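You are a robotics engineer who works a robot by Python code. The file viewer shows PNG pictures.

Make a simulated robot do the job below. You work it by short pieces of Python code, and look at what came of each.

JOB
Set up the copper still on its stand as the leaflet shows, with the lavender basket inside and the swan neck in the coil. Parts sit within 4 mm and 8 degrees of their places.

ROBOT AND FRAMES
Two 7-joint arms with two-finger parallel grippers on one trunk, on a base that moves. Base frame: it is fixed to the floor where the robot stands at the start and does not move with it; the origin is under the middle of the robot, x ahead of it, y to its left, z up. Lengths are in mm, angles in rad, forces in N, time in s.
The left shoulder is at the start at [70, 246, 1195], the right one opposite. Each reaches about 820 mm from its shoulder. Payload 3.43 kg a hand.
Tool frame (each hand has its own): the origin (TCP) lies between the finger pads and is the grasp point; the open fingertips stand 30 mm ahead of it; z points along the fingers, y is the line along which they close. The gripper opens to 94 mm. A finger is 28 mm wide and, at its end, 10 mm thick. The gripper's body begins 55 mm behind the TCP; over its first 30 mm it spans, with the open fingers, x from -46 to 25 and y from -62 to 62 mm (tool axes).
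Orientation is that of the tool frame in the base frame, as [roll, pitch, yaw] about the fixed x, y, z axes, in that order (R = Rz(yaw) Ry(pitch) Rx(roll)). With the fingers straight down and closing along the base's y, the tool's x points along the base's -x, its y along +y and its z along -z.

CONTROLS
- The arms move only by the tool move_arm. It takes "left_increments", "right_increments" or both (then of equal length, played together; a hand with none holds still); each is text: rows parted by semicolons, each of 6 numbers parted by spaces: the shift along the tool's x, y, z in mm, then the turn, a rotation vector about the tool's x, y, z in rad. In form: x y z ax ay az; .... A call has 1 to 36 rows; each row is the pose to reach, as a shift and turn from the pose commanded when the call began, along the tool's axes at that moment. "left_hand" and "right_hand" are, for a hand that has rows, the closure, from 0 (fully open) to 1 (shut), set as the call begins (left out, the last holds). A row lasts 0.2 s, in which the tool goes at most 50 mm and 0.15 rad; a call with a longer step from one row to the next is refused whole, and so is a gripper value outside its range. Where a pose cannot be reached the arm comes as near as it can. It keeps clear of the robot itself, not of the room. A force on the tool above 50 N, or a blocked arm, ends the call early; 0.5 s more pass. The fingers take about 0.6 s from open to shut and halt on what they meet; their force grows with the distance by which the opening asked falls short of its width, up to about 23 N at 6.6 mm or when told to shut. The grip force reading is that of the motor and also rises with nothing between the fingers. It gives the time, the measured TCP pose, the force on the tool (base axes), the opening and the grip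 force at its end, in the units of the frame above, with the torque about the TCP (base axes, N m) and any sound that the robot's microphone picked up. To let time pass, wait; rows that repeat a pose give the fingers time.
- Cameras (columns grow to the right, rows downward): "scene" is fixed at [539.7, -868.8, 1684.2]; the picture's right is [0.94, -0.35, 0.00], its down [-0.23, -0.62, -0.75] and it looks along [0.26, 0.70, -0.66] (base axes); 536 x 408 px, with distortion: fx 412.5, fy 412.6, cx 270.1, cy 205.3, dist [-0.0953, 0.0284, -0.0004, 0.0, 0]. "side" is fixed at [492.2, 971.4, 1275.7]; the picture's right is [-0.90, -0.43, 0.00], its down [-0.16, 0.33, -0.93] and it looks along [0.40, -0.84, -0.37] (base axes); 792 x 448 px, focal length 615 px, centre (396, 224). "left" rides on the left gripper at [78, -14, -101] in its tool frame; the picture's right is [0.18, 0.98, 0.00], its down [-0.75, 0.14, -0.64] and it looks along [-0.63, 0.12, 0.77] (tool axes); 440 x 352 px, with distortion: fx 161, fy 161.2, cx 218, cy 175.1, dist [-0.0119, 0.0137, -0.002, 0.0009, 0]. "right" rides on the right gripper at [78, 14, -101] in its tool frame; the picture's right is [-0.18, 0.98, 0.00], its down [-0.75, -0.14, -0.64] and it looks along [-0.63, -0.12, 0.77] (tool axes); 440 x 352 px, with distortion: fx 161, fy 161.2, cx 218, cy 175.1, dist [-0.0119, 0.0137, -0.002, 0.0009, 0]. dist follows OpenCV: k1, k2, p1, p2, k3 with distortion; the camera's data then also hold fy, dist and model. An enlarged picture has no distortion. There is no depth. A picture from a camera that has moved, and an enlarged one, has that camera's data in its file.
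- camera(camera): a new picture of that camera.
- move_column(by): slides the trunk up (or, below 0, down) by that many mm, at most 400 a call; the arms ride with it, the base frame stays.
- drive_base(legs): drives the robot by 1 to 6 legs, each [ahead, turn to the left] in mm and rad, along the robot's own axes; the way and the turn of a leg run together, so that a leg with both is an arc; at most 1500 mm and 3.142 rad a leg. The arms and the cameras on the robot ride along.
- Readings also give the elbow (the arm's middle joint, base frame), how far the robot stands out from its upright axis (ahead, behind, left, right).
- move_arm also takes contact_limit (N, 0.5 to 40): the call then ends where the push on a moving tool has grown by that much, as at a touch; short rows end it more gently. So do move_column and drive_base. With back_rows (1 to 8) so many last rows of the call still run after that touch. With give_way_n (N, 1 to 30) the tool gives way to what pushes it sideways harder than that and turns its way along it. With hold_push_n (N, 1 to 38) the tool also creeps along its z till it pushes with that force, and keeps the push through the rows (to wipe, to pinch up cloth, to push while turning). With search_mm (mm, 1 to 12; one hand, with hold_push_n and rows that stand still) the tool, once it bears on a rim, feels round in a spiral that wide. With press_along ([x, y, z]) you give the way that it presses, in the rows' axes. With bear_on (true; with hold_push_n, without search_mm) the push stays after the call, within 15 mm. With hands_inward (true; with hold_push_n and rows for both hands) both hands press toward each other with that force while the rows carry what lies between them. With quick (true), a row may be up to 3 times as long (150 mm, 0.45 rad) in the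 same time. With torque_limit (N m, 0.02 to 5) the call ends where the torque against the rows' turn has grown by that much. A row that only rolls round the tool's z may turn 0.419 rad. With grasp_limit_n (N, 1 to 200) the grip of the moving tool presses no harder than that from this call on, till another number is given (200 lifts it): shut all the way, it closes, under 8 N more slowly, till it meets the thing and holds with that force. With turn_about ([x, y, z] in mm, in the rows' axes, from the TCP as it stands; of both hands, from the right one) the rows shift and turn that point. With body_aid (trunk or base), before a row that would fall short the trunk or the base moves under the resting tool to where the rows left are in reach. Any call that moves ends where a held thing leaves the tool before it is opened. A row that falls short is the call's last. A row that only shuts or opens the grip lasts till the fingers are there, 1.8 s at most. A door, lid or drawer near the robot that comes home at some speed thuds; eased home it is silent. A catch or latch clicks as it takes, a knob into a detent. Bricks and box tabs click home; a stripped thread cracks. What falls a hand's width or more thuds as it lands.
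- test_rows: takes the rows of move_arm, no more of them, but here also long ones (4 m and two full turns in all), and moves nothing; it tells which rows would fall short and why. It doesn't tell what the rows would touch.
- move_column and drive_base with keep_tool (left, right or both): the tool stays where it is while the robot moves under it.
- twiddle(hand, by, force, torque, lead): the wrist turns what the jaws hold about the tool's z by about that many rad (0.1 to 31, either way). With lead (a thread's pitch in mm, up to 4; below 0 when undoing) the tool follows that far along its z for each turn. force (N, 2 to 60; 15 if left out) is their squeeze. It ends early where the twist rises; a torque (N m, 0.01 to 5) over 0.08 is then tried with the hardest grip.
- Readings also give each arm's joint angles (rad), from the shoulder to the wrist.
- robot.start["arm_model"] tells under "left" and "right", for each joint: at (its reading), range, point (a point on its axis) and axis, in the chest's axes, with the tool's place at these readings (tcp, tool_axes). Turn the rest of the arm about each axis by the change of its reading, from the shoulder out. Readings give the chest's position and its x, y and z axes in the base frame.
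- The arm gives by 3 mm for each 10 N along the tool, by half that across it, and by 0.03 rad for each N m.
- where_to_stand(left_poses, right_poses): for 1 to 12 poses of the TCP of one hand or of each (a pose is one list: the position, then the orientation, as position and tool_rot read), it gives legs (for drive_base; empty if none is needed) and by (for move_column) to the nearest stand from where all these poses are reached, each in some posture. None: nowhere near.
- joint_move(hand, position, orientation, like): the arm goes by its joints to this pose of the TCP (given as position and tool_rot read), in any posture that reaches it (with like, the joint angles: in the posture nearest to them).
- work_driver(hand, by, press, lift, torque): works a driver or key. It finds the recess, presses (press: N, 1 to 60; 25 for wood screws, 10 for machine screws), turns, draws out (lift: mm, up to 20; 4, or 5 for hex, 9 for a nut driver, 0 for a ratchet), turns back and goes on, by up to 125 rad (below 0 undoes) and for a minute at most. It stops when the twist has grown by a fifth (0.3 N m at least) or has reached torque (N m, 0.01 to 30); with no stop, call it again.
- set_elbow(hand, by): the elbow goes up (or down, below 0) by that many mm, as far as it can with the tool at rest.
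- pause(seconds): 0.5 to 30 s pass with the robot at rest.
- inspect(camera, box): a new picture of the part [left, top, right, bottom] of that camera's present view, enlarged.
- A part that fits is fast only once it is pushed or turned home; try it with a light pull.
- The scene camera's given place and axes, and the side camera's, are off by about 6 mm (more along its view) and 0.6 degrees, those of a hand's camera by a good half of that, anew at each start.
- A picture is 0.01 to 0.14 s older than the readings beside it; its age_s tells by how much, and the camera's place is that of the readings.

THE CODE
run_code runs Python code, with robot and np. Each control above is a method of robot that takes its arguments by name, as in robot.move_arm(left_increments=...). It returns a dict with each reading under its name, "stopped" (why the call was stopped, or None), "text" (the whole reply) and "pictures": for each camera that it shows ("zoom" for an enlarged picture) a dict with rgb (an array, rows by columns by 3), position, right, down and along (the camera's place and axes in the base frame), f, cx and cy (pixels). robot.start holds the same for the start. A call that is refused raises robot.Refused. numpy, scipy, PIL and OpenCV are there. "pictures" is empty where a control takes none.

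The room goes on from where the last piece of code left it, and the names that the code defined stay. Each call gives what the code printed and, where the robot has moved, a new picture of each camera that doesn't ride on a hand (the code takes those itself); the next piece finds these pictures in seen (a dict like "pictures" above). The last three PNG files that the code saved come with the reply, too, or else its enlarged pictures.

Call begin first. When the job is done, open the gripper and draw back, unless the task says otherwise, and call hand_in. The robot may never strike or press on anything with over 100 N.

Request:
begin()

```text
The code runs in /workdir/runs/start0.
t: 0.0
left_position: [413.3, 371.7, 1062.4]
left_tool_rot: [-3.141, 0.0, 3.14]
left_ft_force: [-0.1, 1.0, -0.6]
left_wrist_torque: [-0.01, 0.02, 0.01]
left_finger_gap: 94.0
left_grasp_force: 0.1
left_joint angles: [2.782, -0.148, -0.461, 2.077, 0.646, -0.974, -0.405]
left_elbow: [199.3, 214.3, 1456.0]
right_position: [293.5, 11.6, 1160.8]
right_tool_rot: [-3.14, 0.0, -3.14]
right_ft_force: [-0.6, -0.8, 0.5]
right_wrist_torque: [0.02, -0.01, 0.0]
right_finger_gap: 93.7
right_grasp_force: 0.1
right_joint angles: [2.426, 0.351, 1.374, 2.058, 1.871, 1.609, -2.089]
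right_elbow: [260.2, -320.3, 1402.9]
trunk travel left (down, up): [-775.0, 65.0]
robot x, y, heading: [-1.2, 0.7, -0.001]
stands out: [468.0, 272.0, 434.0, 379.0]
chest position: [-0.8, 0.7, 1196.0]
chest axes: [[1.0, 0.0, -0.0001], [0.0, 1.0, -0.0001], [0.0001, 0.0001, 1.0]]
at 0 s; pictures: scene, side
```

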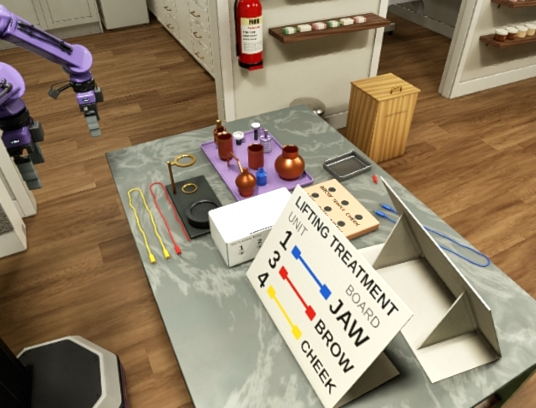

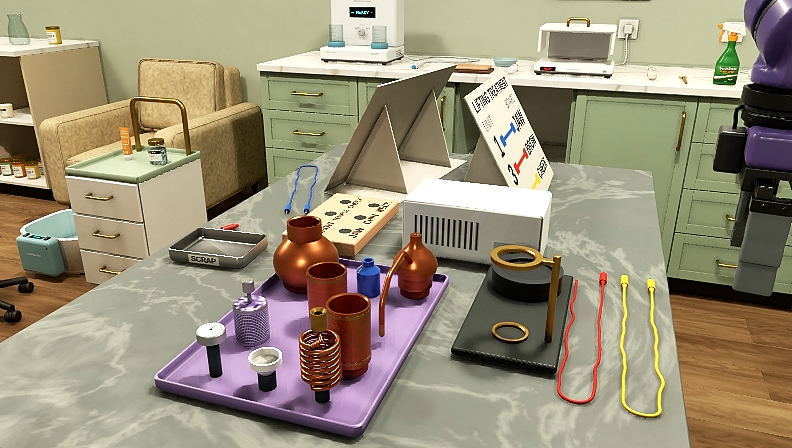

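```python
import numpy as np, cv2
from PIL import Image
print(robot.start.keys())
for k,v in robot.start['pictures'].items():
    print(k,{a:b for a,b in v.items() if a!='rgb'})
print(robot.start['arm_model'])
r=robot.inspect(camera='side',box=[150,190,470,440]); Image.fromarray(r['pictures']['zoom']['rgb']).save('a.png')
print(r['text'])
print({a:b for a,b in r['pictures']['zoom'].items() if a!='rgb'})
r=robot.inspect(camera='scene',box=[150,100,330,250]); Image.fromarray(r['pictures']['zoom']['rgb']).save('b.png')
r=robot.inspect(camera='side',box=[430,220,620,390]); Image.fromarray(r['pictures']['zoom']['rgb']).save('c.png')
```

```text
dict_keys(['stopped', 'text', 't', 'left_position', 'left_tool_rot', 'left_ft_force', 'left_wrist_torque', 'left_finger_gap', 'left_grasp_force', 'left_joint angles', 'left_elbow', 'right_position', 'right_tool_rot', 'right_ft_force', 'right_wrist_torque', 'right_finger_gap', 'right_grasp_force', 'right_joint angles', 'right_elbow', 'trunk travel left (down, up)', 'robot x, y, heading', 'stands out', 'chest position', 'chest axes', 'pictures', 'arm_model'])
scene {'position': array([ 539.7, -868.8, 1684.2]), 'right': array([ 0.9377, -0.3475,  0.    ]), 'down': array([-0.2307, -0.6225, -0.7478]), 'along': array([ 0.2598,  0.7012, -0.6639]), 'f': 412.5, 'cx': 270.1, 'cy': 205.3, 'fy': 412.6, 'dist': array([-0.0953,  0.0284, -0.0004,  0.    ,  0.    ]), 'model': 'radial', 'age_s': 0.027}
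right {'position': array([ 215.5,   26.2, 1263.4]), 'right': array([0.1838, 0.983 , 0.0021]), 'down': array([ 0.7531, -0.1421,  0.6424]), 'along': array([ 0.6318, -0.1165, -0.7663]), 'f': 161.0, 'cx': 218.0, 'cy': 175.1, 'fy': 161.2, 'dist': array([-0.0119,  0.0137, -0.002 ,  0.0009,  0.    ]), 'model': 'radial', 'age_s': 0.025}
left {'position': array([ 336.1,  357.9, 1161.8]), 'right': array([-1.837e-01,  9.829e-01, -5.000e-04]), 'down': array([0.7539, 0.1413, 0.6416]), 'along': array([ 0.6308,  0.1176, -0.767 ]), 'f': 161.0, 'cx': 218.0, 'cy': 175.1, 'fy': 161.2, 'dist': array([-0.0119,  0.0137, -0.002 ,  0.0009,  0.    ]), 'model': 'radial', 'age_s': 0.022}
side {'position': array([ 492.2,  971.4, 1275.7]), 'right': array([-0.9006, -0.4346,  0.    ]), 'down': array([-0.1595,  0.3305, -0.9302]), 'along': array([ 0.4042, -0.8378, -0.367 ]), 'f': 615.4, 'cx': 396.0, 'cy': 224.0, 'age_s': 0.019}
{'left': {'at': [2.78171, -0.14748, -0.46129, 2.07764, 0.64664, -0.97372, -0.40492], 'range': [[-1.15192, 2.96706], [-0.40143, 2.56563], [-2.56563, 2.56563], [0.03491, 2.51327], [-2.86234, 2.86234], [-2.86234, 2.86234], [-3.00197, 3.00197]], 'point': [[69.9, 177.0, 0.1], [69.9, 246.2, 0.1], [100.1, 233.4, 80.5], [196.2, 216.7, 260.6], [280.2, 268.0, 209.1], [413.0, 371.8, 56.4], [413.0, 371.8, 1.4]], 'axis': [[0.0, -1.0, -0.0001], [-0.936, 0.0, 0.3521], [-0.3482, 0.1471, -0.9258], [-0.3702, 0.8858, 0.28], [-0.5839, -0.4563, 0.6715], [0.3407, -0.796, 0.5003], [-0.0005, 0.0, 1.0]], 'slides': [False, False, False, False, False, False, False], 'tcp': [413.1, 371.8, -133.6], 'tool_axes': [[-1.0, 0.0002, -0.0005], [0.0002, 1.0, 0.0], [0.0005, 0.0, -1.0]]}, 'right': {'at': [2.42671, 0.35116, 1.37445, 2.05827, 1.87117, 1.60989, -2.08898], 'range': [[-1.15192, 2.96706], [-0.40143, 2.56563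], [-2.56563, 2.56563], [0.03491, 2.51327], [-2.86234, 2.86234], [-2.86234, 2.86234], [-3.00197, 3.00197]], 'point': [[69.9, -177.2, 0.1], [69.9, -246.4, 0.1], [123.3, -276.3, 61.7], [259.0, -318.7, 209.1], [284.2, -210.6, 205.9], [292.7, 11.2, 155.9], [292.7, 11.2, 100.9]], 'axis': [[0.0, -1.0, -0.0001], [0.7552, 0.0, -0.6555], [0.6155, -0.344, 0.7091], [-0.6967, 0.1831, 0.6936], [0.0373, 0.9748, -0.22], [-0.7524, 0.4291, -0.4997], [-0.0001, 0.001, -1.0]], 'slides': [False, False, False, False, False, False, False], 'tcp': [292.7, 11.3, -34.1], 'tool_axes': [[-1.0, -0.0004, 0.0001], [-0.0004, 1.0, 0.001], [-0.0001, 0.001, -1.0]]}}
1.79 times; it has an f, cx and cy of its own
{'position': array([ 492.2,  971.4, 1275.7]), 'right': array([-0.9006, -0.4346,  0.    ]), 'down': array([-0.1595,  0.3305, -0.9302]), 'along': array([ 0.4042, -0.8378, -0.367 ]), 'f': 1102.9, 'cx': 550.1, 'cy': 60.9, 'age_s': 0.019}
at 0 s; pictures: a.png, b.png, c.png
```

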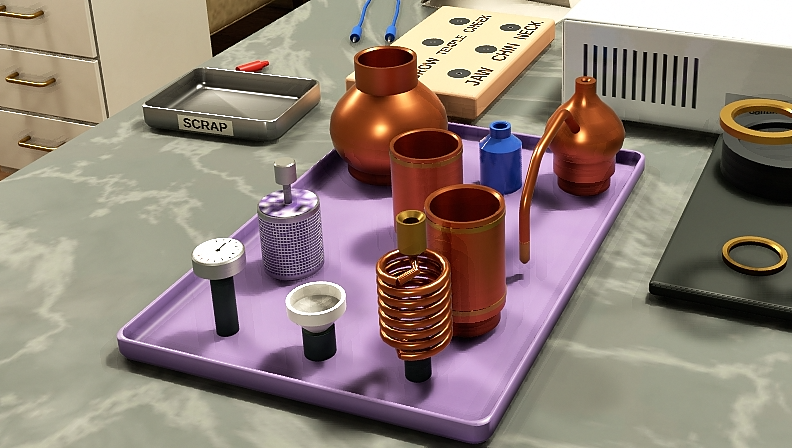

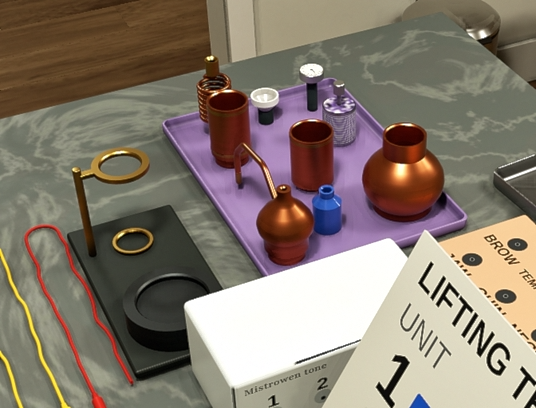

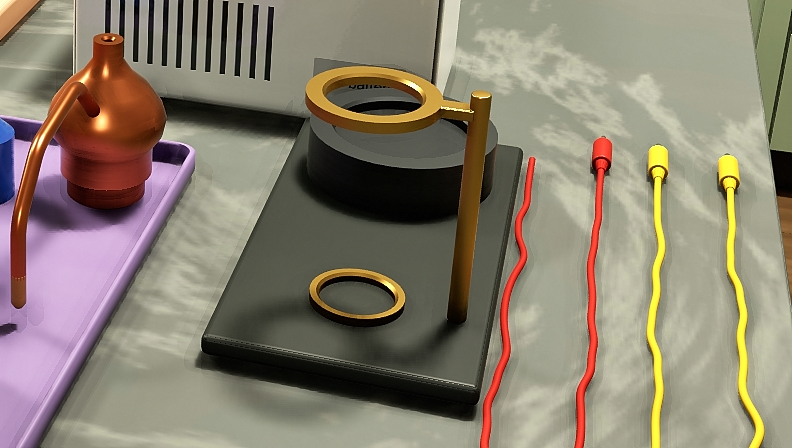

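```python
def save(p,name,s=1):
    im=Image.fromarray(p['rgb'])
    if s!=1: im=im.resize((int(im.width*s),int(im.height*s)),Image.LANCZOS)
    im.save(name)
l=robot.camera(camera='left')['pictures']['left']; r=robot.camera(camera='right')['pictures']['right']
save(l,'a.png',2); save(r,'b.png',2)
z=robot.inspect(camera='scene',box=[230,160,536,408]); save(z['pictures']['zoom'],'c.png',1.5)
```

```text
at 0 s; pictures: a.png, b.png, c.png
```

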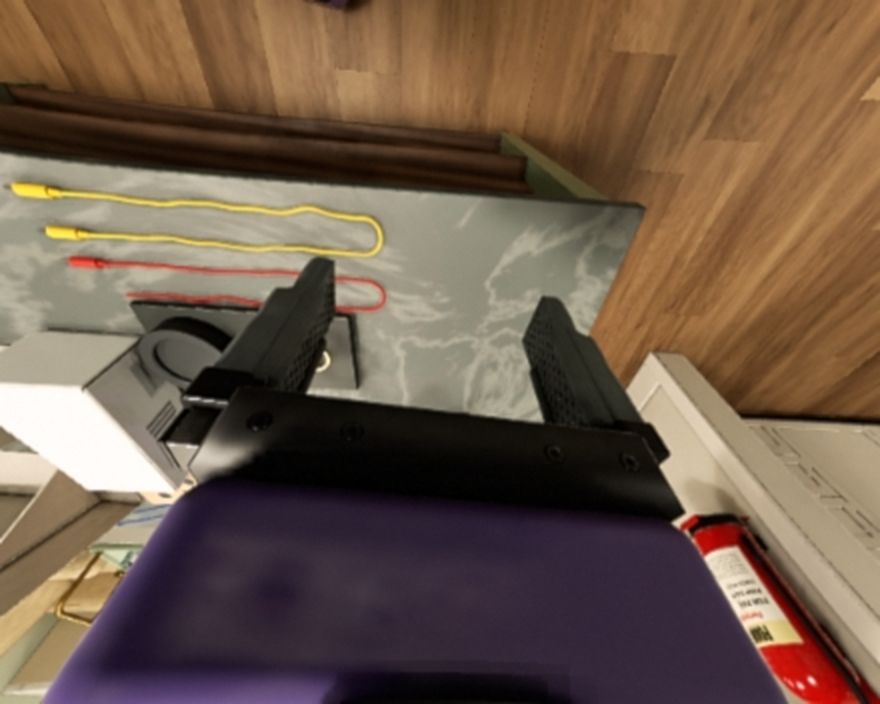

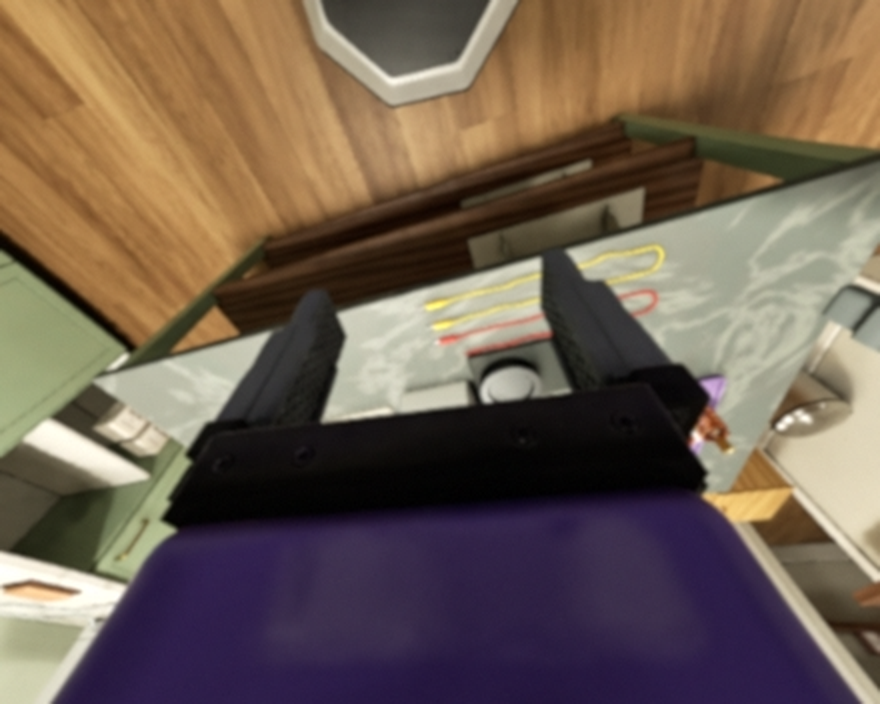

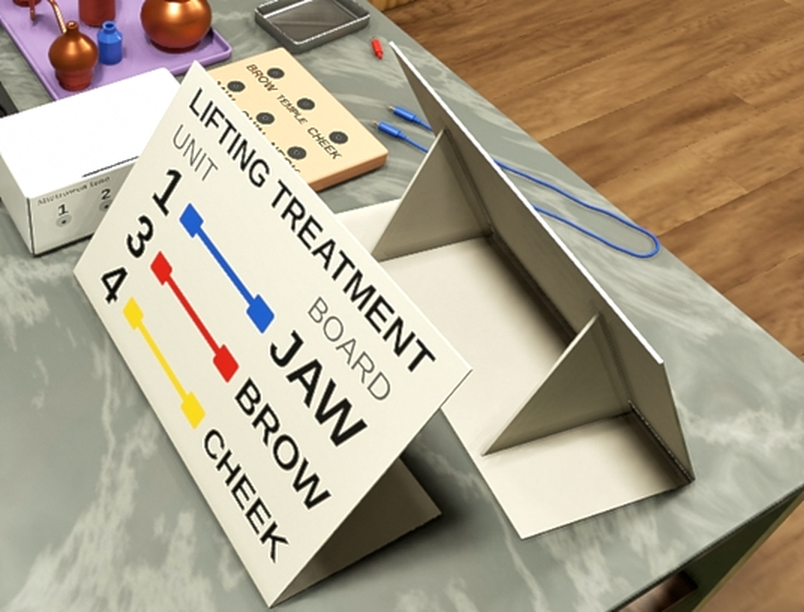

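```python
from scipy.spatial.transform import Rotation as Rot
def ray(p,u,v):
    if 'dist' in p and p.get('dist') is not None:
        K=np.array([[p['f'],0,p['cx']],[0,p.get('fy',p['f']),p['cy']],[0,0,1.]])
        x,y=cv2.undistortPoints(np.array([[[u,v]]],float),K,np.array(p['dist'],float))[0,0]
    else:
        x,y=(u-p['cx'])/p['f'],(v-p['cy'])/p['f']
    d=np.array(p['right'])*x+np.array(p['down'])*y+np.array(p['along'])
    return np.array(p['position'],float),d/np.linalg.norm(d)
def tri(*rs):
    A=np.zeros((3,3));b=np.zeros(3)
    for o,d in rs:
        M=np.eye(3)-np.outer(d,d);A+=M;b+=M@o
    X=np.linalg.solve(A,b)
    return X.round(1),[round(float(np.linalg.norm(np.cross(X-o,d))),1) for o,d in rs]
def onz(p,u,v,z):
    o,d=ray(p,u,v);return (o+d*(z-o[2])/d[2]).round(1)
def proj(p,X):
    X=np.atleast_2d(np.array(X,float))-p['position']
    c=np.stack([X@p['right'],X@p['down'],X@p['along']],1)
    K=np.array([[p['f'],0,p['cx']],[0,p.get('fy',p['f']),p['cy']],[0,0,1.]])
    d=np.array(p['dist'],float) if p.get('dist') is not None else np.zeros(5)
    return cv2.projectPoints(c,np.zeros(3),np.zeros(3),K,d)[0][:,0]
S=robot.start['pictures']['scene'];D=robot.start['pictures']['side']
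print('post top',tri(ray(S,170,162),ray(D,557,257)))
print('small ring',tri(ray(S,190.5,188),ray(D,510.5,331)))
print('big ring',tri(ray(S,185,160),ray(D,516,256)))
print('pot top',tri(ray(S,290.5,148),ray(D,304,222)))
print('coil top',tri(ray(S,218.5,121),ray(D,318,312)))
print('cap top',tri(ray(S,245,168.5),ray(D,416,234)))
print('leaf top near',tri(ray(S,380,176),ray(D,378,86)))
print('leaf top far',tri(ray(S,471,307),ray(D,455,66)))
print('red plug',tri(ray(S,375,179),ray(D,230,228)))
print('yel plug',tri(ray(S,153,258),ray(D,651,285)))
```

```text
post top (array([615.6, 218.9, 938.8]), [5.7, 5.7])
small ring (array([666.9, 224.7, 816. ]), [6.5, 6.5])
big ring (array([665.6, 225.6, 931.5]), [8.3, 8.3])
pot top (array([1017.6,  206.4,  910.5]), [9.2, 9.2])
coil top (array([833.5, 452. , 918.2]), [9.5, 9.5])
cap top (array([841.8, 156.2, 903.4]), [9.8, 9.8])
leaf top near (array([1089.7, -194.9, 1063. ]), [10.0, 10.0])
leaf top far (array([1057.1, -588.1, 1056.3]), [19.2, 19.2])
red plug (array([1289.6,   74.8,  803.1]), [10.9, 10.9])
yel plug (array([501.4, -36.6, 806.1]), [6.3, 6.3])
at 0 s; pictures: none, as the robot has not moved
```

```python
for n,(u,v) in dict(c_nl=(106,153),c_fl=(297,106),edge_near=(203,407),edge_far=(535,318),c_far_r=(536,362),e_r=(480,407),leafbase1=(500,357),leafbase2=(432,383),lift_b=(325,407),lift_b2=(400,372)).items():
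    print(n,onz(S,u,v,800))
for n,(u,v) in dict(c_nr=(652,171),c_fr=(345,143),far=(0,333),near=(685,447)).items():
    print(n,onz(D,u,v,800))
print('floor pts side')
for n,(u,v) in dict(cab_r=(792,308),cab_m=(672,293),trolley1=(88,283),trolley2=(140,300),chair=(215,215),chair2=(268,190),bucket=(50,280),cab_l=(270,190),stool=(20,320)).items():
    print(n,onz(D,u,v,0))
print('floor pts scene')
for n,(u,v) in dict(wall_l=(225,120),wall_r=(378,75),wall2=(445,100),wall3=(536,78),hamper1=(375,165),hamper2=(407,155),bin=(310,120),cabL=(25,250),cabL2=(0,262),base=(120,350)).items():
    print(n,onz(S,u,v,0))
print('counter',onz(D,258,65,900),onz(D,740,90,900))
save(S,'a.png',2); save(D,'b.png',1.5)
```

```text
c_nl [400.1 567.2 800. ]
c_fl [1230.2  649.2  800. ]
edge_near [ 529.2 -488.3  800. ]
edge_far [1369.1 -576.3  800. ]
c_far_r [1277.2 -669.3  800. ]
e_r [1081.2 -701.6  800. ]
leafbase1 [1205.5 -625.9  800. ]
leafbase2 [1016.3 -617.1  800. ]
lift_b [ 771.4 -577.7  800. ]
lift_b2 [ 963.7 -568.1  800. ]
c_nr [ 564.  -764.8  800. ]
c_fr [1464.4 -672.7  800. ]
far [1346.9  524.5  800. ]
near [440.5 348.4 800. ]
floor pts side
cab_r [  -16.8 -1798.      0. ]
cab_m [  444.6 -1723.6     0. ]
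trolley1 [2840.3 -674.6   -0. ]
trolley2 [2501.9 -659.9    0. ]
chair [ 2915.9 -1608.9     0. ]
chair2 [ 2918.8 -2123.5     0. ]
bucket [3023.1 -619.9    0. ]
cab_l [ 2906.9 -2129.2     0. ]
stool [2807.8 -325.7    0. ]
floor pts scene
wall_l [1217.6 2008.2    0. ]
wall_r [2854.5 2342.    -0. ]
wall2 [3150.5 1692.6    0. ]
wall3 [4390.8 1791.3    0. ]
hamper1 [2030.6 1052.3    0. ]
hamper2 [2316.4 1079.2    0. ]
bin [1860.5 1769.6    0. ]
cabL [-231.1 1034.     0. ]
cabL2 [-361.6  985.5    0. ]
base [228.  227.4   0. ]
counter [ 2412.3 -1477.8   900. ] [  344.9 -1662.    900. ]
at 0 s; pictures: a.png, b.png
```

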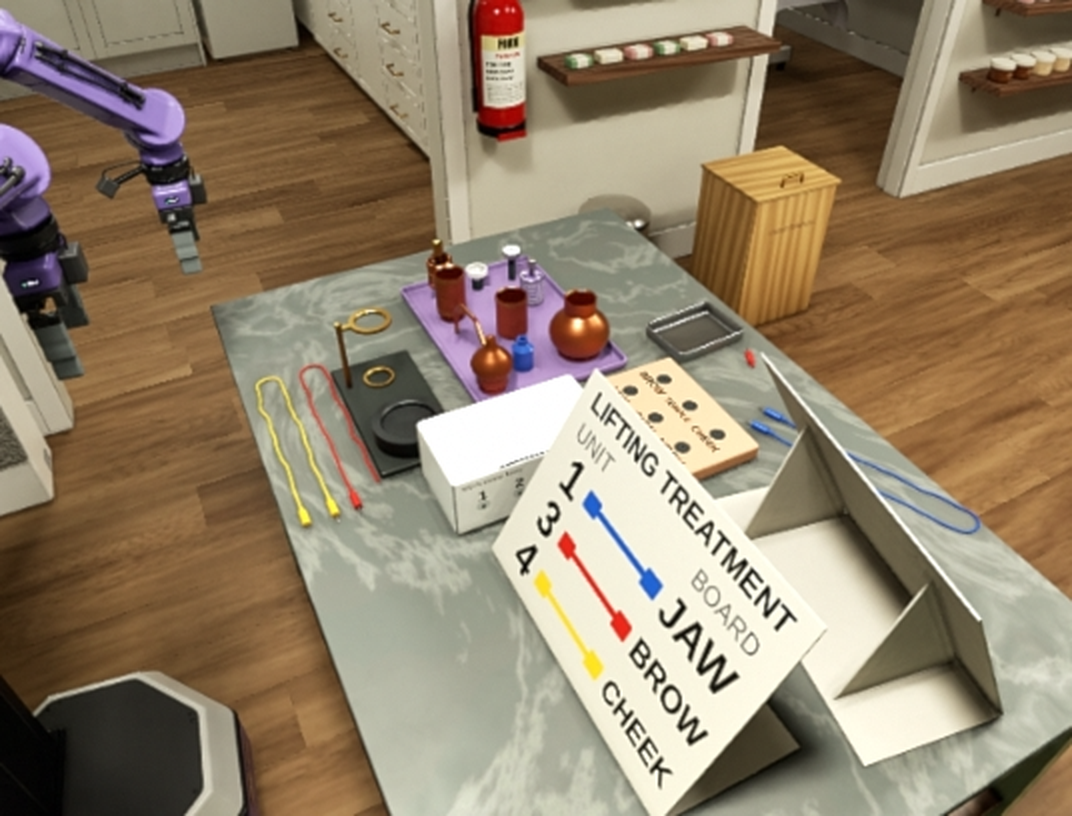

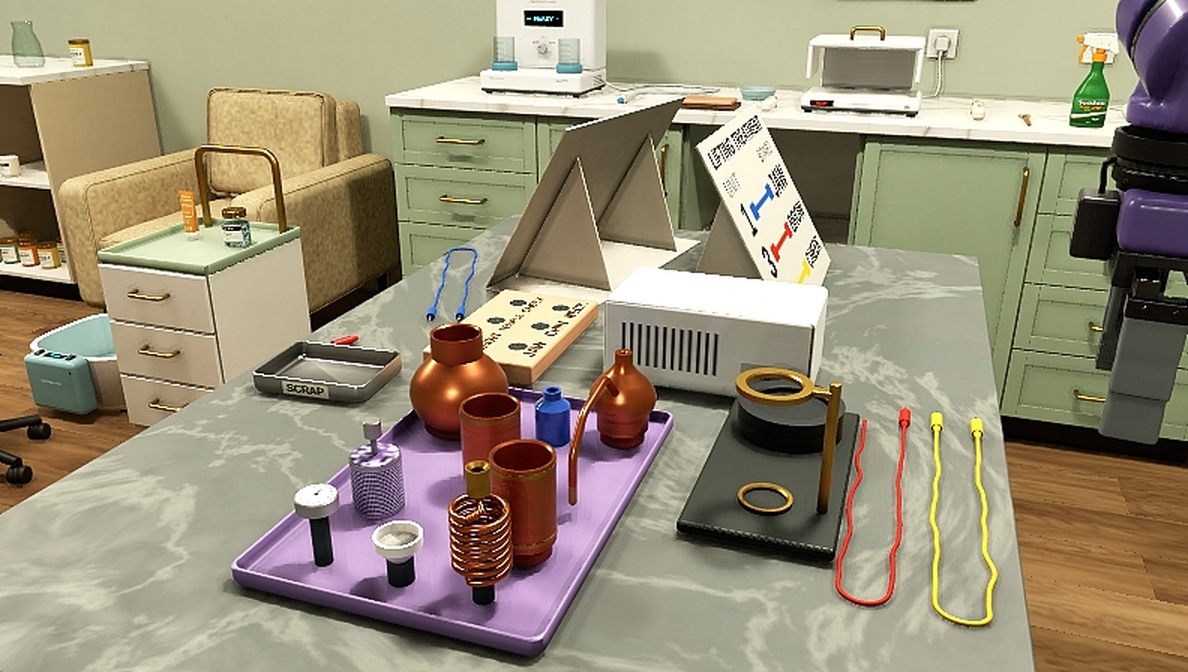

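```python
from scipy.spatial.transform import Slerp
ST=dict(robot.start)
def upd(r):
    global ST
    for k,v in r.items():
        if k not in('pictures',): ST[k]=v
    return r
def pose(h):
    return np.array(ST[h+'_position'],float),Rot.from_euler('xyz',ST[h+'_tool_rot']).as_matrix()
def mkR(z,x=None,y=None):
    z=np.array(z,float);z/=np.linalg.norm(z)
    if x is not None:
        x=np.array(x,float);x-=z*(x@z);x/=np.linalg.norm(x);y=np.cross(z,x)
    else:
        y=np.array(y,float);y-=z*(y@z);y/=np.linalg.norm(y);x=np.cross(y,z)
    return np.stack([x,y,z],1)
def Rdown(yaw_deg,tilt_deg=0):
    # yaw: direction in which the camera looks (tool -x); tilt: fingers lean toward that direction
    a=np.radians(yaw_deg);t=np.radians(tilt_deg);f=np.array([np.cos(a),np.sin(a),0])
    return mkR(f*np.sin(t)+np.array([0,0,-np.cos(t)]),y=[-np.sin(a),np.cos(a),0])
def rows_for(h,wps,step=35,astep=0.12,hold=0):
    p0,R0=pose(h);pp,Rp=p0,R0;rows=[]
    for p,R in wps:
        p=np.array(p,float); R=Rp if R is None else R
        rv=Rot.from_matrix(Rp.T@R).as_rotvec()
        n=max(1,int(np.ceil(max(np.linalg.norm(p-pp)/step,np.linalg.norm(rv)/astep))))
        for i in range(1,n+1):
            q=pp+(p-pp)*i/n;Q=Rp@Rot.from_rotvec(rv*i/n).as_matrix()
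            rows.append(np.r_[R0.T@(q-p0),Rot.from_matrix(R0.T@Q).as_rotvec()])
        pp,Rp=p,R
    rows+= [rows[-1]]*hold
    return rows
def fmt(rows): return '; '.join(' '.join('%.2f'%v for v in r[:3])+' '+' '.join('%.4f'%v for v in r[3:]) for r in rows)
def brief(h):
    return '%s pos %s rot %s F %s gap %s gf %s stop %s'%(h,ST[h+'_position'],ST[h+'_tool_rot'],ST[h+'_ft_force'],ST[h+'_finger_gap'],ST[h+'_grasp_force'],ST.get('stopped'))
def go(h,p,R=None,step=35,astep=0.12,hold=0,grip=None,verbose=True,via=(),**kw):
    rows=rows_for(h,list(via)+[(p,R)],step,astep,hold)
    assert len(rows)<=36,len(rows)
    a={h+'_increments':fmt(rows)}
    if grip is not None:a[h+'_hand']=grip
    r=upd(robot.move_arm(**a,**kw))
    if verbose: print(brief(h))
    for ln in r['text'].split('\n'):
        if any(w in ln.lower() for w in('sound','short','heard','micro')): print('  !',ln)
    return r
def test(h,wps):
    rows=rows_for(h,wps,100,0.3)
    return robot.test_rows(**{h+'_increments':fmt(rows)})['text']
def cam(h):
    r=robot.camera(camera=h);return r['pictures'][h]
def zoom(c,box):
    return robot.inspect(camera=c,box=[int(b) for b in box])['pictures']['zoom']
print(test('right',[([250,-250,1200],Rdown(-70,45))]))
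```

```text
right hand would fall short: row 4, 5 (row 4: joint 4 at its end (1 is at the shoulder); short by 5.0 mm and 0.017 rad; the last pose is in reach with the trunk moved by -50.0 mm; with body_aid the robot looks for a place from which the rows are in reach)
at 0 s; pictures: scene, side
```

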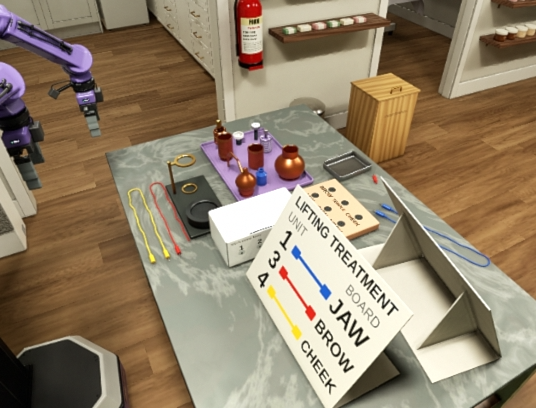

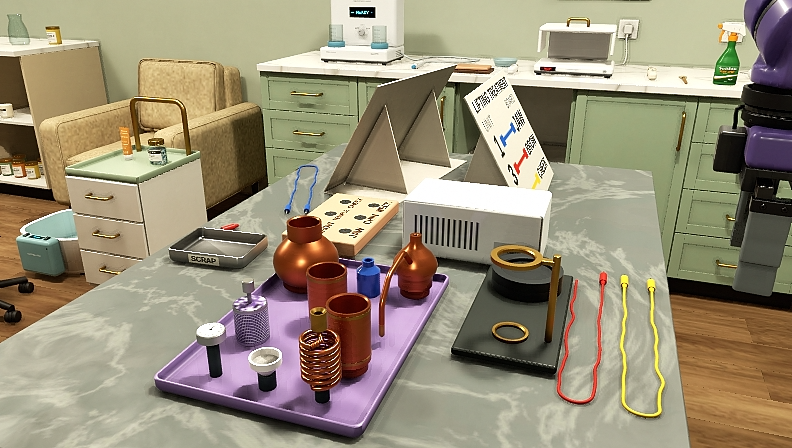

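```python
t=test('right',[([350,-350,1200],Rdown(-70,45))]);print(t)
if 'short' not in t:
    go('right',[350,-350,1200],Rdown(-70,45))
    p1=cam('right'); Image.fromarray(p1['rgb'][::-1,::-1]).resize((1320,1056),Image.LANCZOS).save('a.png')
```

```text
every row is in reach
right pos [349.7, -350.6, 1198.1] rot [3.141, 0.778, 1.918] F [-0.3, -0.2, 0.2] gap 93.7 gf 0.1 stop None
at 3 s; pictures: scene, side, a.png
```

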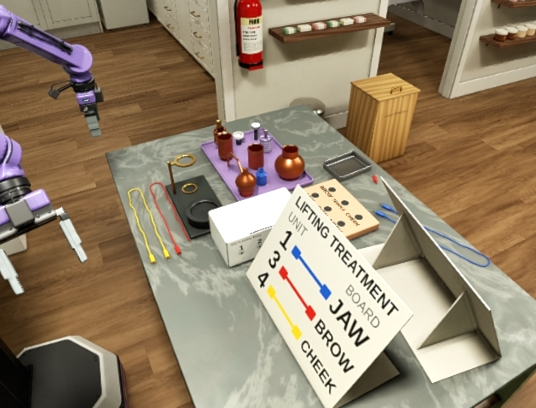

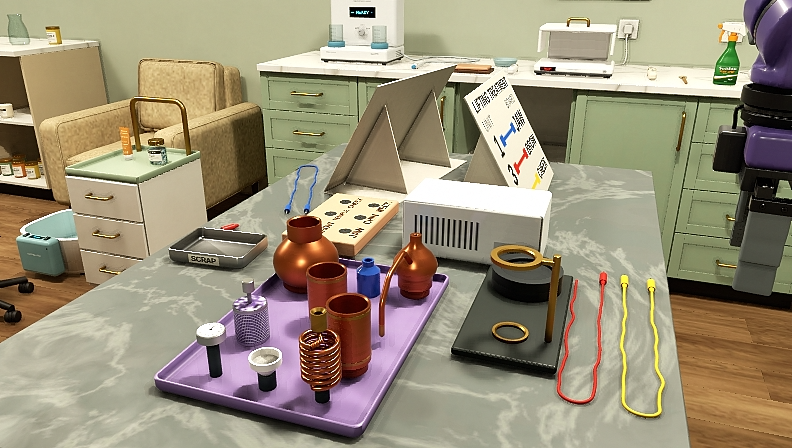

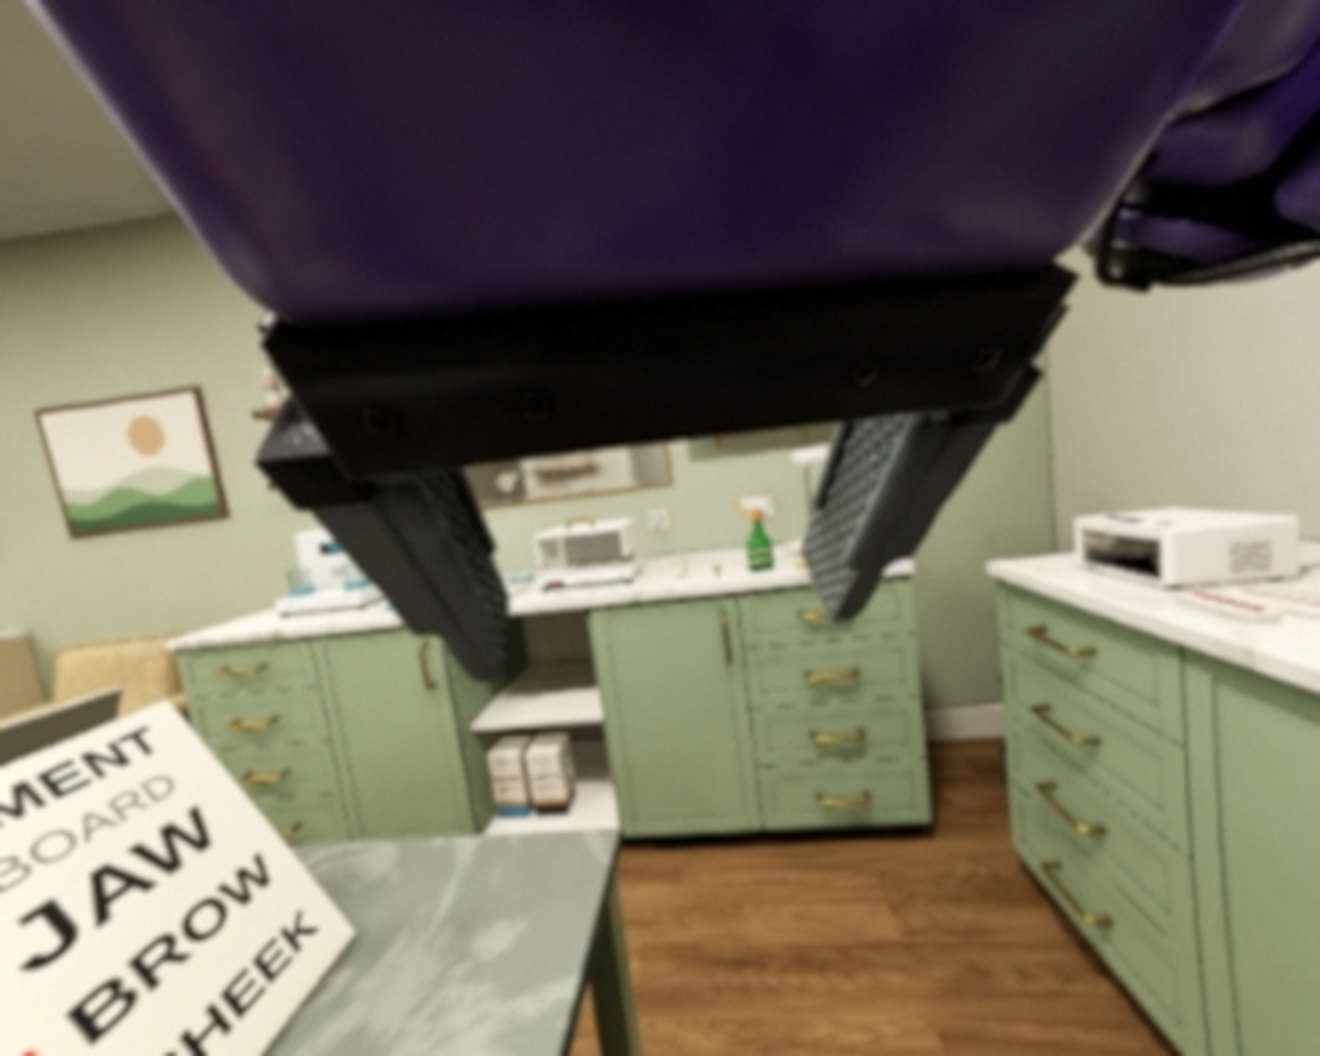

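```python
def fl(u,v,s=3): return (439.5-u/s,351.5-v/s)
print('tbl corner',onz(p1,*fl(617,829),800))
print('cab floor',onz(p1,*fl(930,832),0),onz(p1,*fl(622,845),0), 'cab bottom',onz(p1,*fl(930,822),100),onz(p1,*fl(622,835),100))
print('counter top',onz(p1,*fl(912,562),900),onz(p1,*fl(170,645),900),onz(p1,*fl(600,595),900))
print('back cab',onz(p1,*fl(1015,845),100),onz(p1,*fl(1190,1050),100),'top',onz(p1,*fl(988,565),900),onz(p1,*fl(1319,670),900))
print(tri(ray(p1,*fl(760,560)),ray(D,725,75)), tri(ray(p1,*fl(617,829)),ray(D,652,171)), tri(ray(p1,*fl(592,610)),ray(D,578,90)),tri(ray(p1,*fl(170,645)),ray(D,258,65)))
print(ST['stands out'])
t=test('left',[([330,420,1200],Rdown(70,45))]);print(t)
if 'short' not in t:
    go('left',[330,420,1200],Rdown(70,45))
    p2=cam('left'); Image.fromarray(p2['rgb'][::-1,::-1]).resize((1320,1056),Image.LANCZOS).save('a.png')
```

```text
tbl corner [ 549.8 -743.9  800. ]
cab floor [  -51.6 -1775.2     0. ] [  949.1 -1663.9     0. ] cab bottom [  -33.3 -1689.1   100. ] [  910.5 -1587.4   100. ]
counter top [  -35.4 -1663.5   900. ] [ 2257.2 -1359.8   900. ] [  855.4 -1563.3   900. ]
back cab [ -223.7 -1613.    100. ] [ -285.  -1168.8   100. ] top [ -184.  -1558.1   900. ] [-269.7 -923.1  900. ]
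(array([  391.9, -1799. ,   926. ]), [10.8, 10.8]) (array([ 557.9, -750.7,  799.4]), [7.0, 7.0]) (array([  918.5, -1623.9,   852.2]), [13.4, 13.4]) (array([ 2369.9, -1425.3,   894.9]), [13.2, 13.2])
[468.0, 272.0, 434.0, 576.0]
left hand would fall short: row 2, 3, 4, 5 (row 2: the arm would meet the robot's body; short by 20.0 mm and 0.175 rad; the last pose is in reach with the trunk moved by -300.0 mm; with body_aid the robot looks for a place from which the rows are in reach)
at 3 s; pictures: scene, side
```

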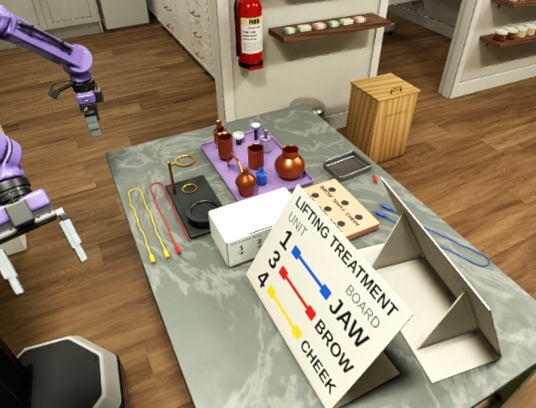

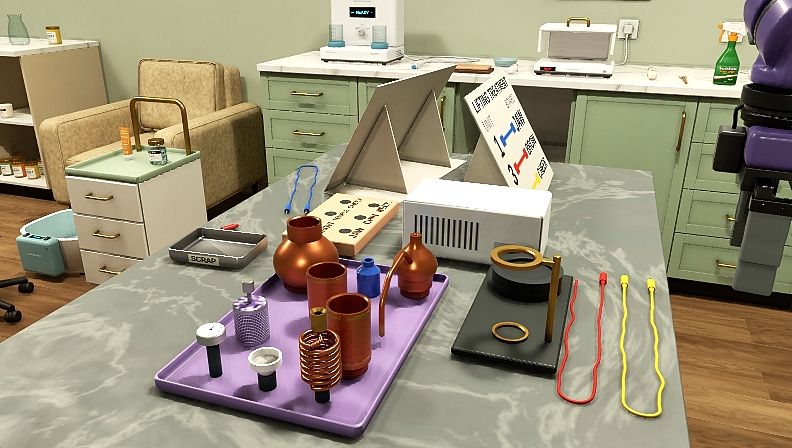

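```python
upd(robot.move_column(by=60)); print(brief('left'),brief('right'))
for P,R in [([420,500,1200],Rdown(70,45)),([450,520,1200],Rdown(60,45)),([450,550,1150],Rdown(70,40)),([500,550,1200],Rdown(70,45))]:
    t=test('left',[(P,R)]);print(P,t)
    if 'short' not in t:
        go('left',P,R)
        p2=cam('left'); Image.fromarray(p2['rgb'][::-1,::-1]).resize((1320,1056),Image.LANCZOS).save('a.png')
        break
```

```text
left pos [413.7, 371.2, 1121.3] rot [-3.141, -0.002, 3.14] F [0.6, -0.4, -0.2] gap 94.0 gf 0.1 stop None right pos [349.9, -350.1, 1257.9] rot [3.141, 0.779, 1.917] F [0.2, -0.2, -0.1] gap 93.7 gf 0.1 stop None
[420, 500, 1200] left hand would fall short: row 4, 5 (row 4: the arm would meet the robot's body; short by 3.0 mm and 0.035 rad; another posture of the arm reaches the last pose; with body_aid the robot looks for a place from which the rows are in reach)
[450, 520, 1200] every row is in reach
left pos [448.9, 519.5, 1201.0] rot [-3.14, 0.789, -2.095] F [-0.4, 0.7, 0.5] gap 94.0 gf 0.1 stop None
at 8 s; pictures: scene, side, a.png
```

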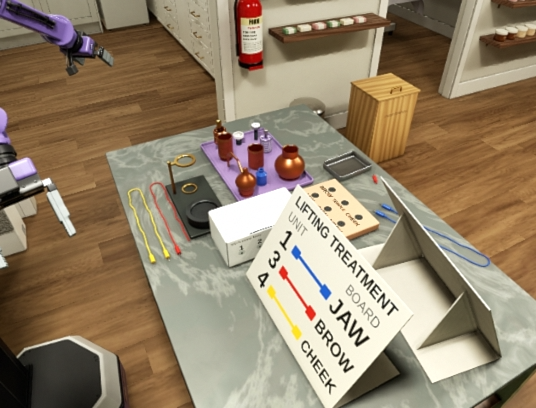

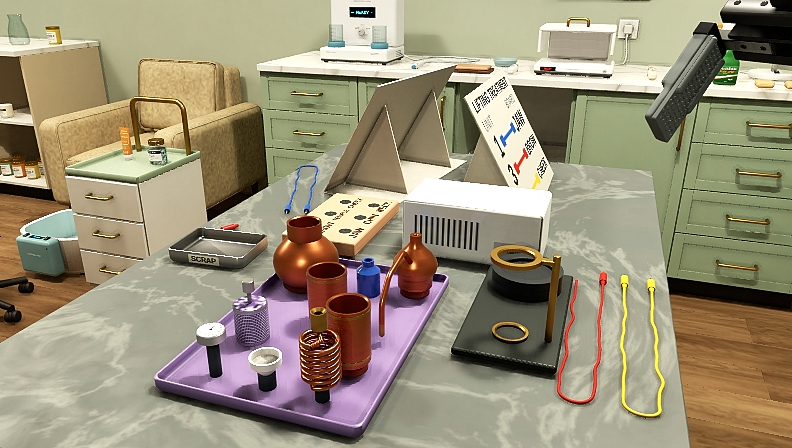

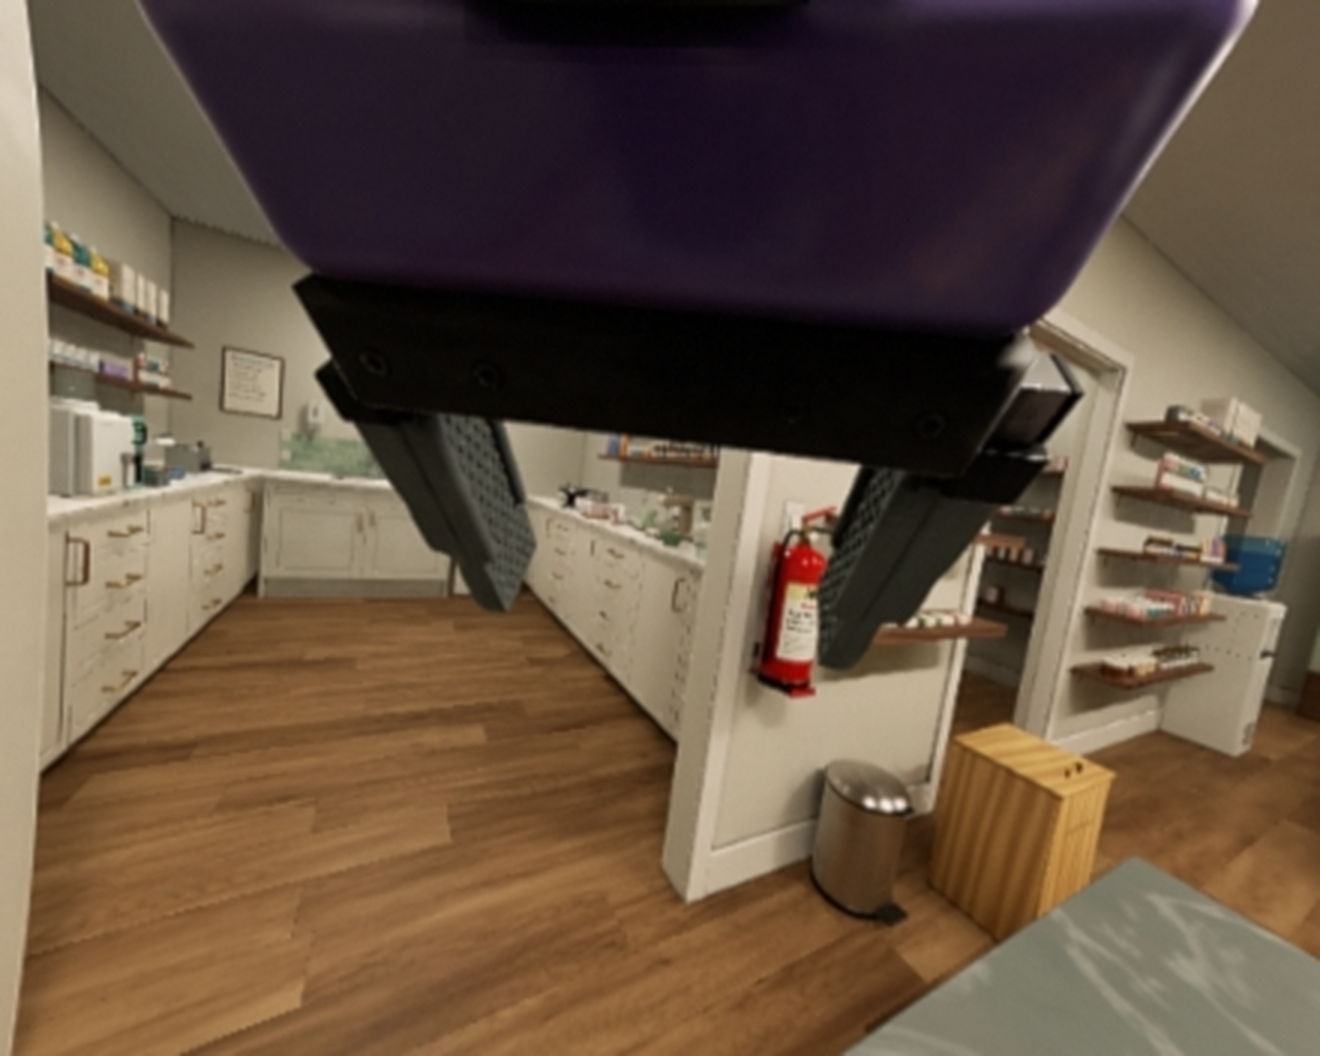

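```python
for h,P,R in [('left',[430,220,1220],Rdown(0,25)),('right',[400,-130,1220],Rdown(0,25))]:
    t=test(h,[(P,R)]);print(P,t)
    if 'short' not in t: go(h,P,R)
print(ST['stands out'],ST['left_elbow'],ST['right_elbow'],ST['left_joint angles'],ST['right_joint angles'])
p1=cam('right'); Image.fromarray(p1['rgb'][::-1,::-1]).resize((880,704),Image.LANCZOS).save('a.png')
p2=cam('left'); Image.fromarray(p2['rgb'][::-1,::-1]).resize((880,704),Image.LANCZOS).save('b.png')
```

```text
[430, 220, 1220] left hand would fall short: row 2, 3, 4 (row 2: the arm would meet the robot's body; short by 73.0 mm and 0.279 rad; another posture of the arm reaches the last pose; with body_aid the robot looks for a place from which the rows are in reach)
[400, -130, 1220] every row is in reach
right pos [399.6, -130.0, 1218.5] rot [-3.132, 0.437, 3.141] F [0.1, -0.2, -0.4] gap 93.7 gf 0.0 stop None
[515.0, 272.0, 575.0, 519.0] [205.2, 170.9, 1499.8] [237.4, -450.1, 1372.8] [2.719, -0.328, -0.702, 2.122, 0.445, -0.227, 0.34] [2.203, 0.894, 1.443, 2.318, 1.096, 1.834, -2.304]
at 11 s; pictures: scene, side, a.png, b.png
```

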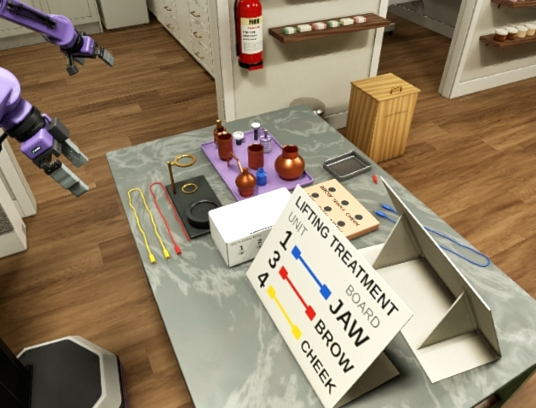

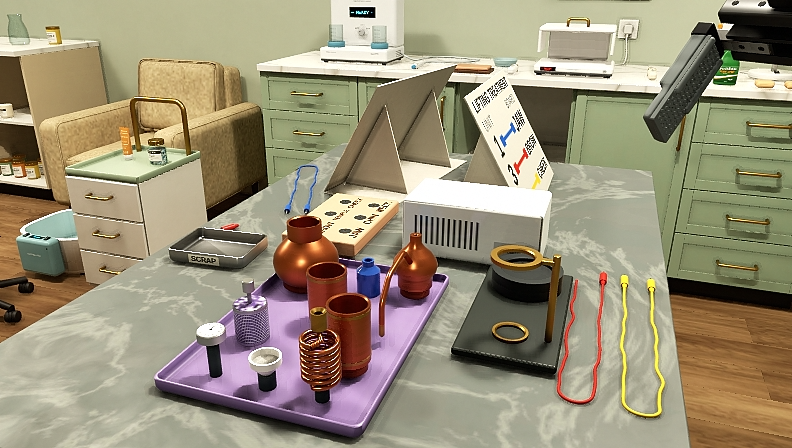

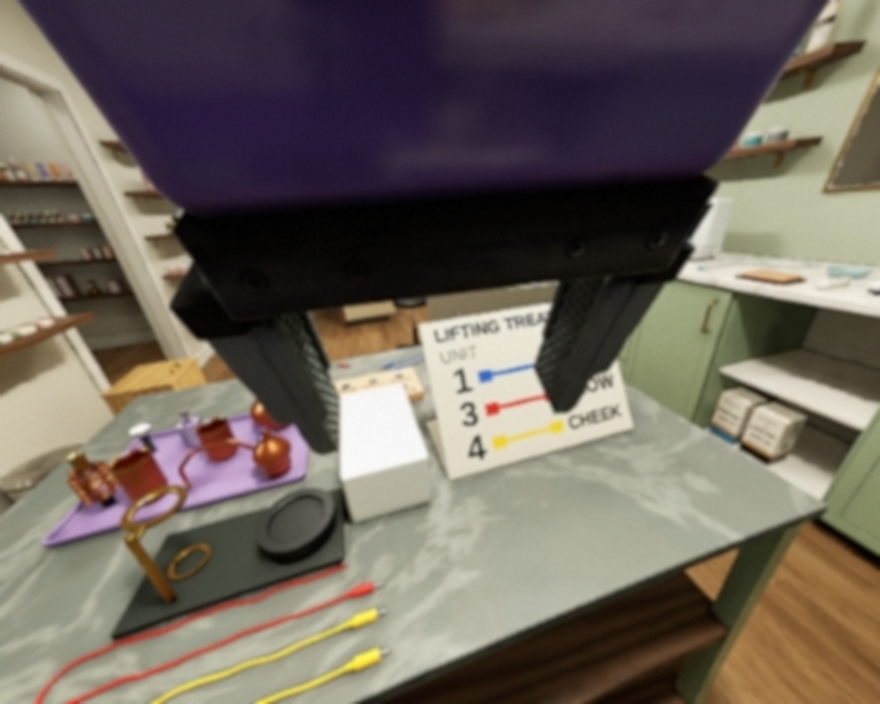

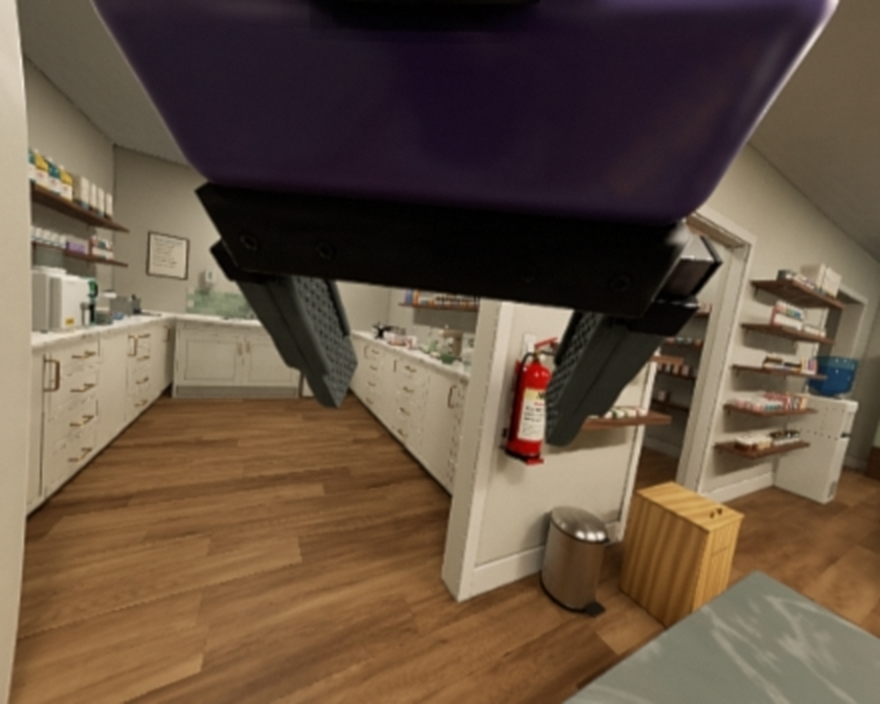

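```python
AM=robot.start['arm_model']
from scipy.optimize import least_squares
def fk(h,q,allp=False):
    m=AM[h];R=np.eye(3);t=np.zeros(3);pts=[]
    for i in range(7):
        a=np.array(m['axis'][i],float);a/=np.linalg.norm(a);p=np.array(m['point'][i])
        pts.append(R@p+t)
        Ri=Rot.from_rotvec(a*(q[i]-m['at'][i])).as_matrix()
        t=R@(p-Ri@p)+t;R=R@Ri
    P=R@np.array(m['tcp'])+t;T=R@np.array(m['tool_axes']).T
    C=np.array(ST['chest axes']).T;c=np.array(ST['chest position'])
    if allp: return [C@p+c for p in pts]+[C@P+c]
    return C@P+c,C@T
for h in('left','right'):
    P,T=fk(h,ST[h+'_joint angles']);print(P.round(1),pose(h)[0],Rot.from_matrix(T.T@pose(h)[1]).magnitude())
print([x.round(2) for x in fk('left',ST['right_joint angles'])])
def ik(h,P,R,q0,w=3):
    rg=np.array(AM[h]['range']);lo,hi=rg[:,0]+0.05,rg[:,1]-0.05
    q0=np.clip(q0,lo+1e-3,hi-1e-3)
    def f(q):
        p,T=fk(h,q);return np.r_[p-P,300*Rot.from_matrix(R.T@T).as_rotvec(),w*0.1*(q-q0)]
    s=least_squares(f,q0,bounds=(lo,hi));return s.x,np.linalg.norm(s.fun[:6])
rng=np.random.default_rng(0)
def iks(h,P,R,n=14):
    rg=np.array(AM[h]['range']);out=[]
    for i in range(n):
        q,e=ik(h,np.array(P,float),R,rng.uniform(rg[:,0],rg[:,1]))
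        if e<2: out.append((q.round(2),fk(h,q,True)[3].round(0),np.min(np.minimum(q-rg[:,0],rg[:,1]-q)).round(2)))
    return sorted(out,key=lambda o:-o[2])
for o in iks('left',[450,200,1220],Rdown(0,25)): print(o)
```

```text
[ 449.9  520.2 1201.5] [ 449.8  519.  1199.9] 0.0038754029934267467
[ 399.4 -129.9 1219.2] [ 399.6 -130.  1218.5] 0.0024770009461746725
[array([ 399.52,  130.43, 1219.15]), array([[-0.91, -0.01,  0.42],
       [-0.  ,  1.  ,  0.01],
       [-0.42,  0.01, -0.91]])]
(array([ 2.33,  1.06,  1.22,  2.22,  1.13,  1.71, -2.54]), array([ 196.,  486., 1362.]), np.float64(0.29))
(array([ 2.07,  1.09,  1.49,  2.22, -0.97, -1.86,  1.72]), array([ 211.,  490., 1331.]), np.float64(0.29))
(array([ 1.52,  1.03,  2.07,  2.22,  0.63,  2.22, -2.82]), array([ 242.,  482., 1261.]), np.float64(0.18))
(array([ 2.92,  0.77,  0.58,  2.22, -0.85, -1.22,  1.36]), array([ 143.,  437., 1463.]), np.float64(0.05))
(array([-0.26,  2.33, -2.52,  2.22, -0.87, -1.27,  1.4 ]), array([ 148.,  444., 1454.]), np.float64(0.05))
(array([ 2.92,  0.77,  0.58,  2.22,  1.62,  1.22, -2.45]), array([ 143.,  437., 1463.]), np.float64(0.05))
(array([ 1.13,  0.83,  2.5 ,  2.22, -0.01,  2.79,  2.95]), array([ 270.,  447., 1188.]), np.float64(0.05))
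(array([ 1.13,  0.82,  2.5 ,  2.22, -0.04,  2.81,  2.93]), array([ 270.,  446., 1186.]), np.float64(0.05))
at 11 s; pictures: none, as the robot has not moved
```

```python
def eul(R): return [float(x) for x in Rot.from_matrix(R).as_euler('xyz')]
def jm(h,P,R,like=None):
    a=dict(hand=h,position=[float(x) for x in P],orientation=eul(R))
    if like is not None:a['like']=[float(x) for x in like]
    r=upd(robot.joint_move(**a));print(brief(h),ST[h+'_joint angles']);return r
r=jm('left',[420,170,1230],Rdown(0,25),[2.2,0.9,1.44,2.3,1.1,1.83,-2.3])
print(r['text'])
```

```text
left pos [419.1, 168.9, 1230.3] rot [3.141, 0.438, -3.14] F [-0.1, -0.1, -1.2] gap 94.0 gf 0.0 stop None [2.279, 1.016, 1.36, 2.285, 1.126, 1.805, -2.454]
t: 14.2
left_position: [419.1, 168.9, 1230.3]
left_tool_rot: [3.141, 0.438, -3.14]
left_ft_force: [-0.1, -0.1, -1.2]
left_wrist_torque: [-0.02, -0.03, 0.0]
left_finger_gap: 94.0
left_grasp_force: 0.0
left_joint angles: [2.279, 1.016, 1.36, 2.285, 1.126, 1.805, -2.454]
left_elbow: [207.8, 477.0, 1367.4]
right_position: [399.7, -130.2, 1218.8]
right_tool_rot: [-3.137, 0.437, 3.138]
right_ft_force: [-0.3, -0.2, 0.0]
right_wrist_torque: [0.01, 0.02, -0.05]
right_finger_gap: 93.7
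right_grasp_force: 0.1
right_joint angles: [2.201, 0.895, 1.445, 2.316, 1.098, 1.831, -2.306]
right_elbow: [236.5, -455.0, 1374.3]
trunk travel left (down, up): [-835.0, 5.0]
robot x, y, heading: [-1.2, 0.7, -0.001]
stands out: [445.0, 272.0, 544.0, 520.0]
chest position: [-0.3, 0.0, 1255.3]
chest axes: [[1.0, 0.0, 0.0], [0.0, 1.0, 0.0001], [0.0, -0.0001, 1.0]]
at 14 s; pictures: scene, side
```

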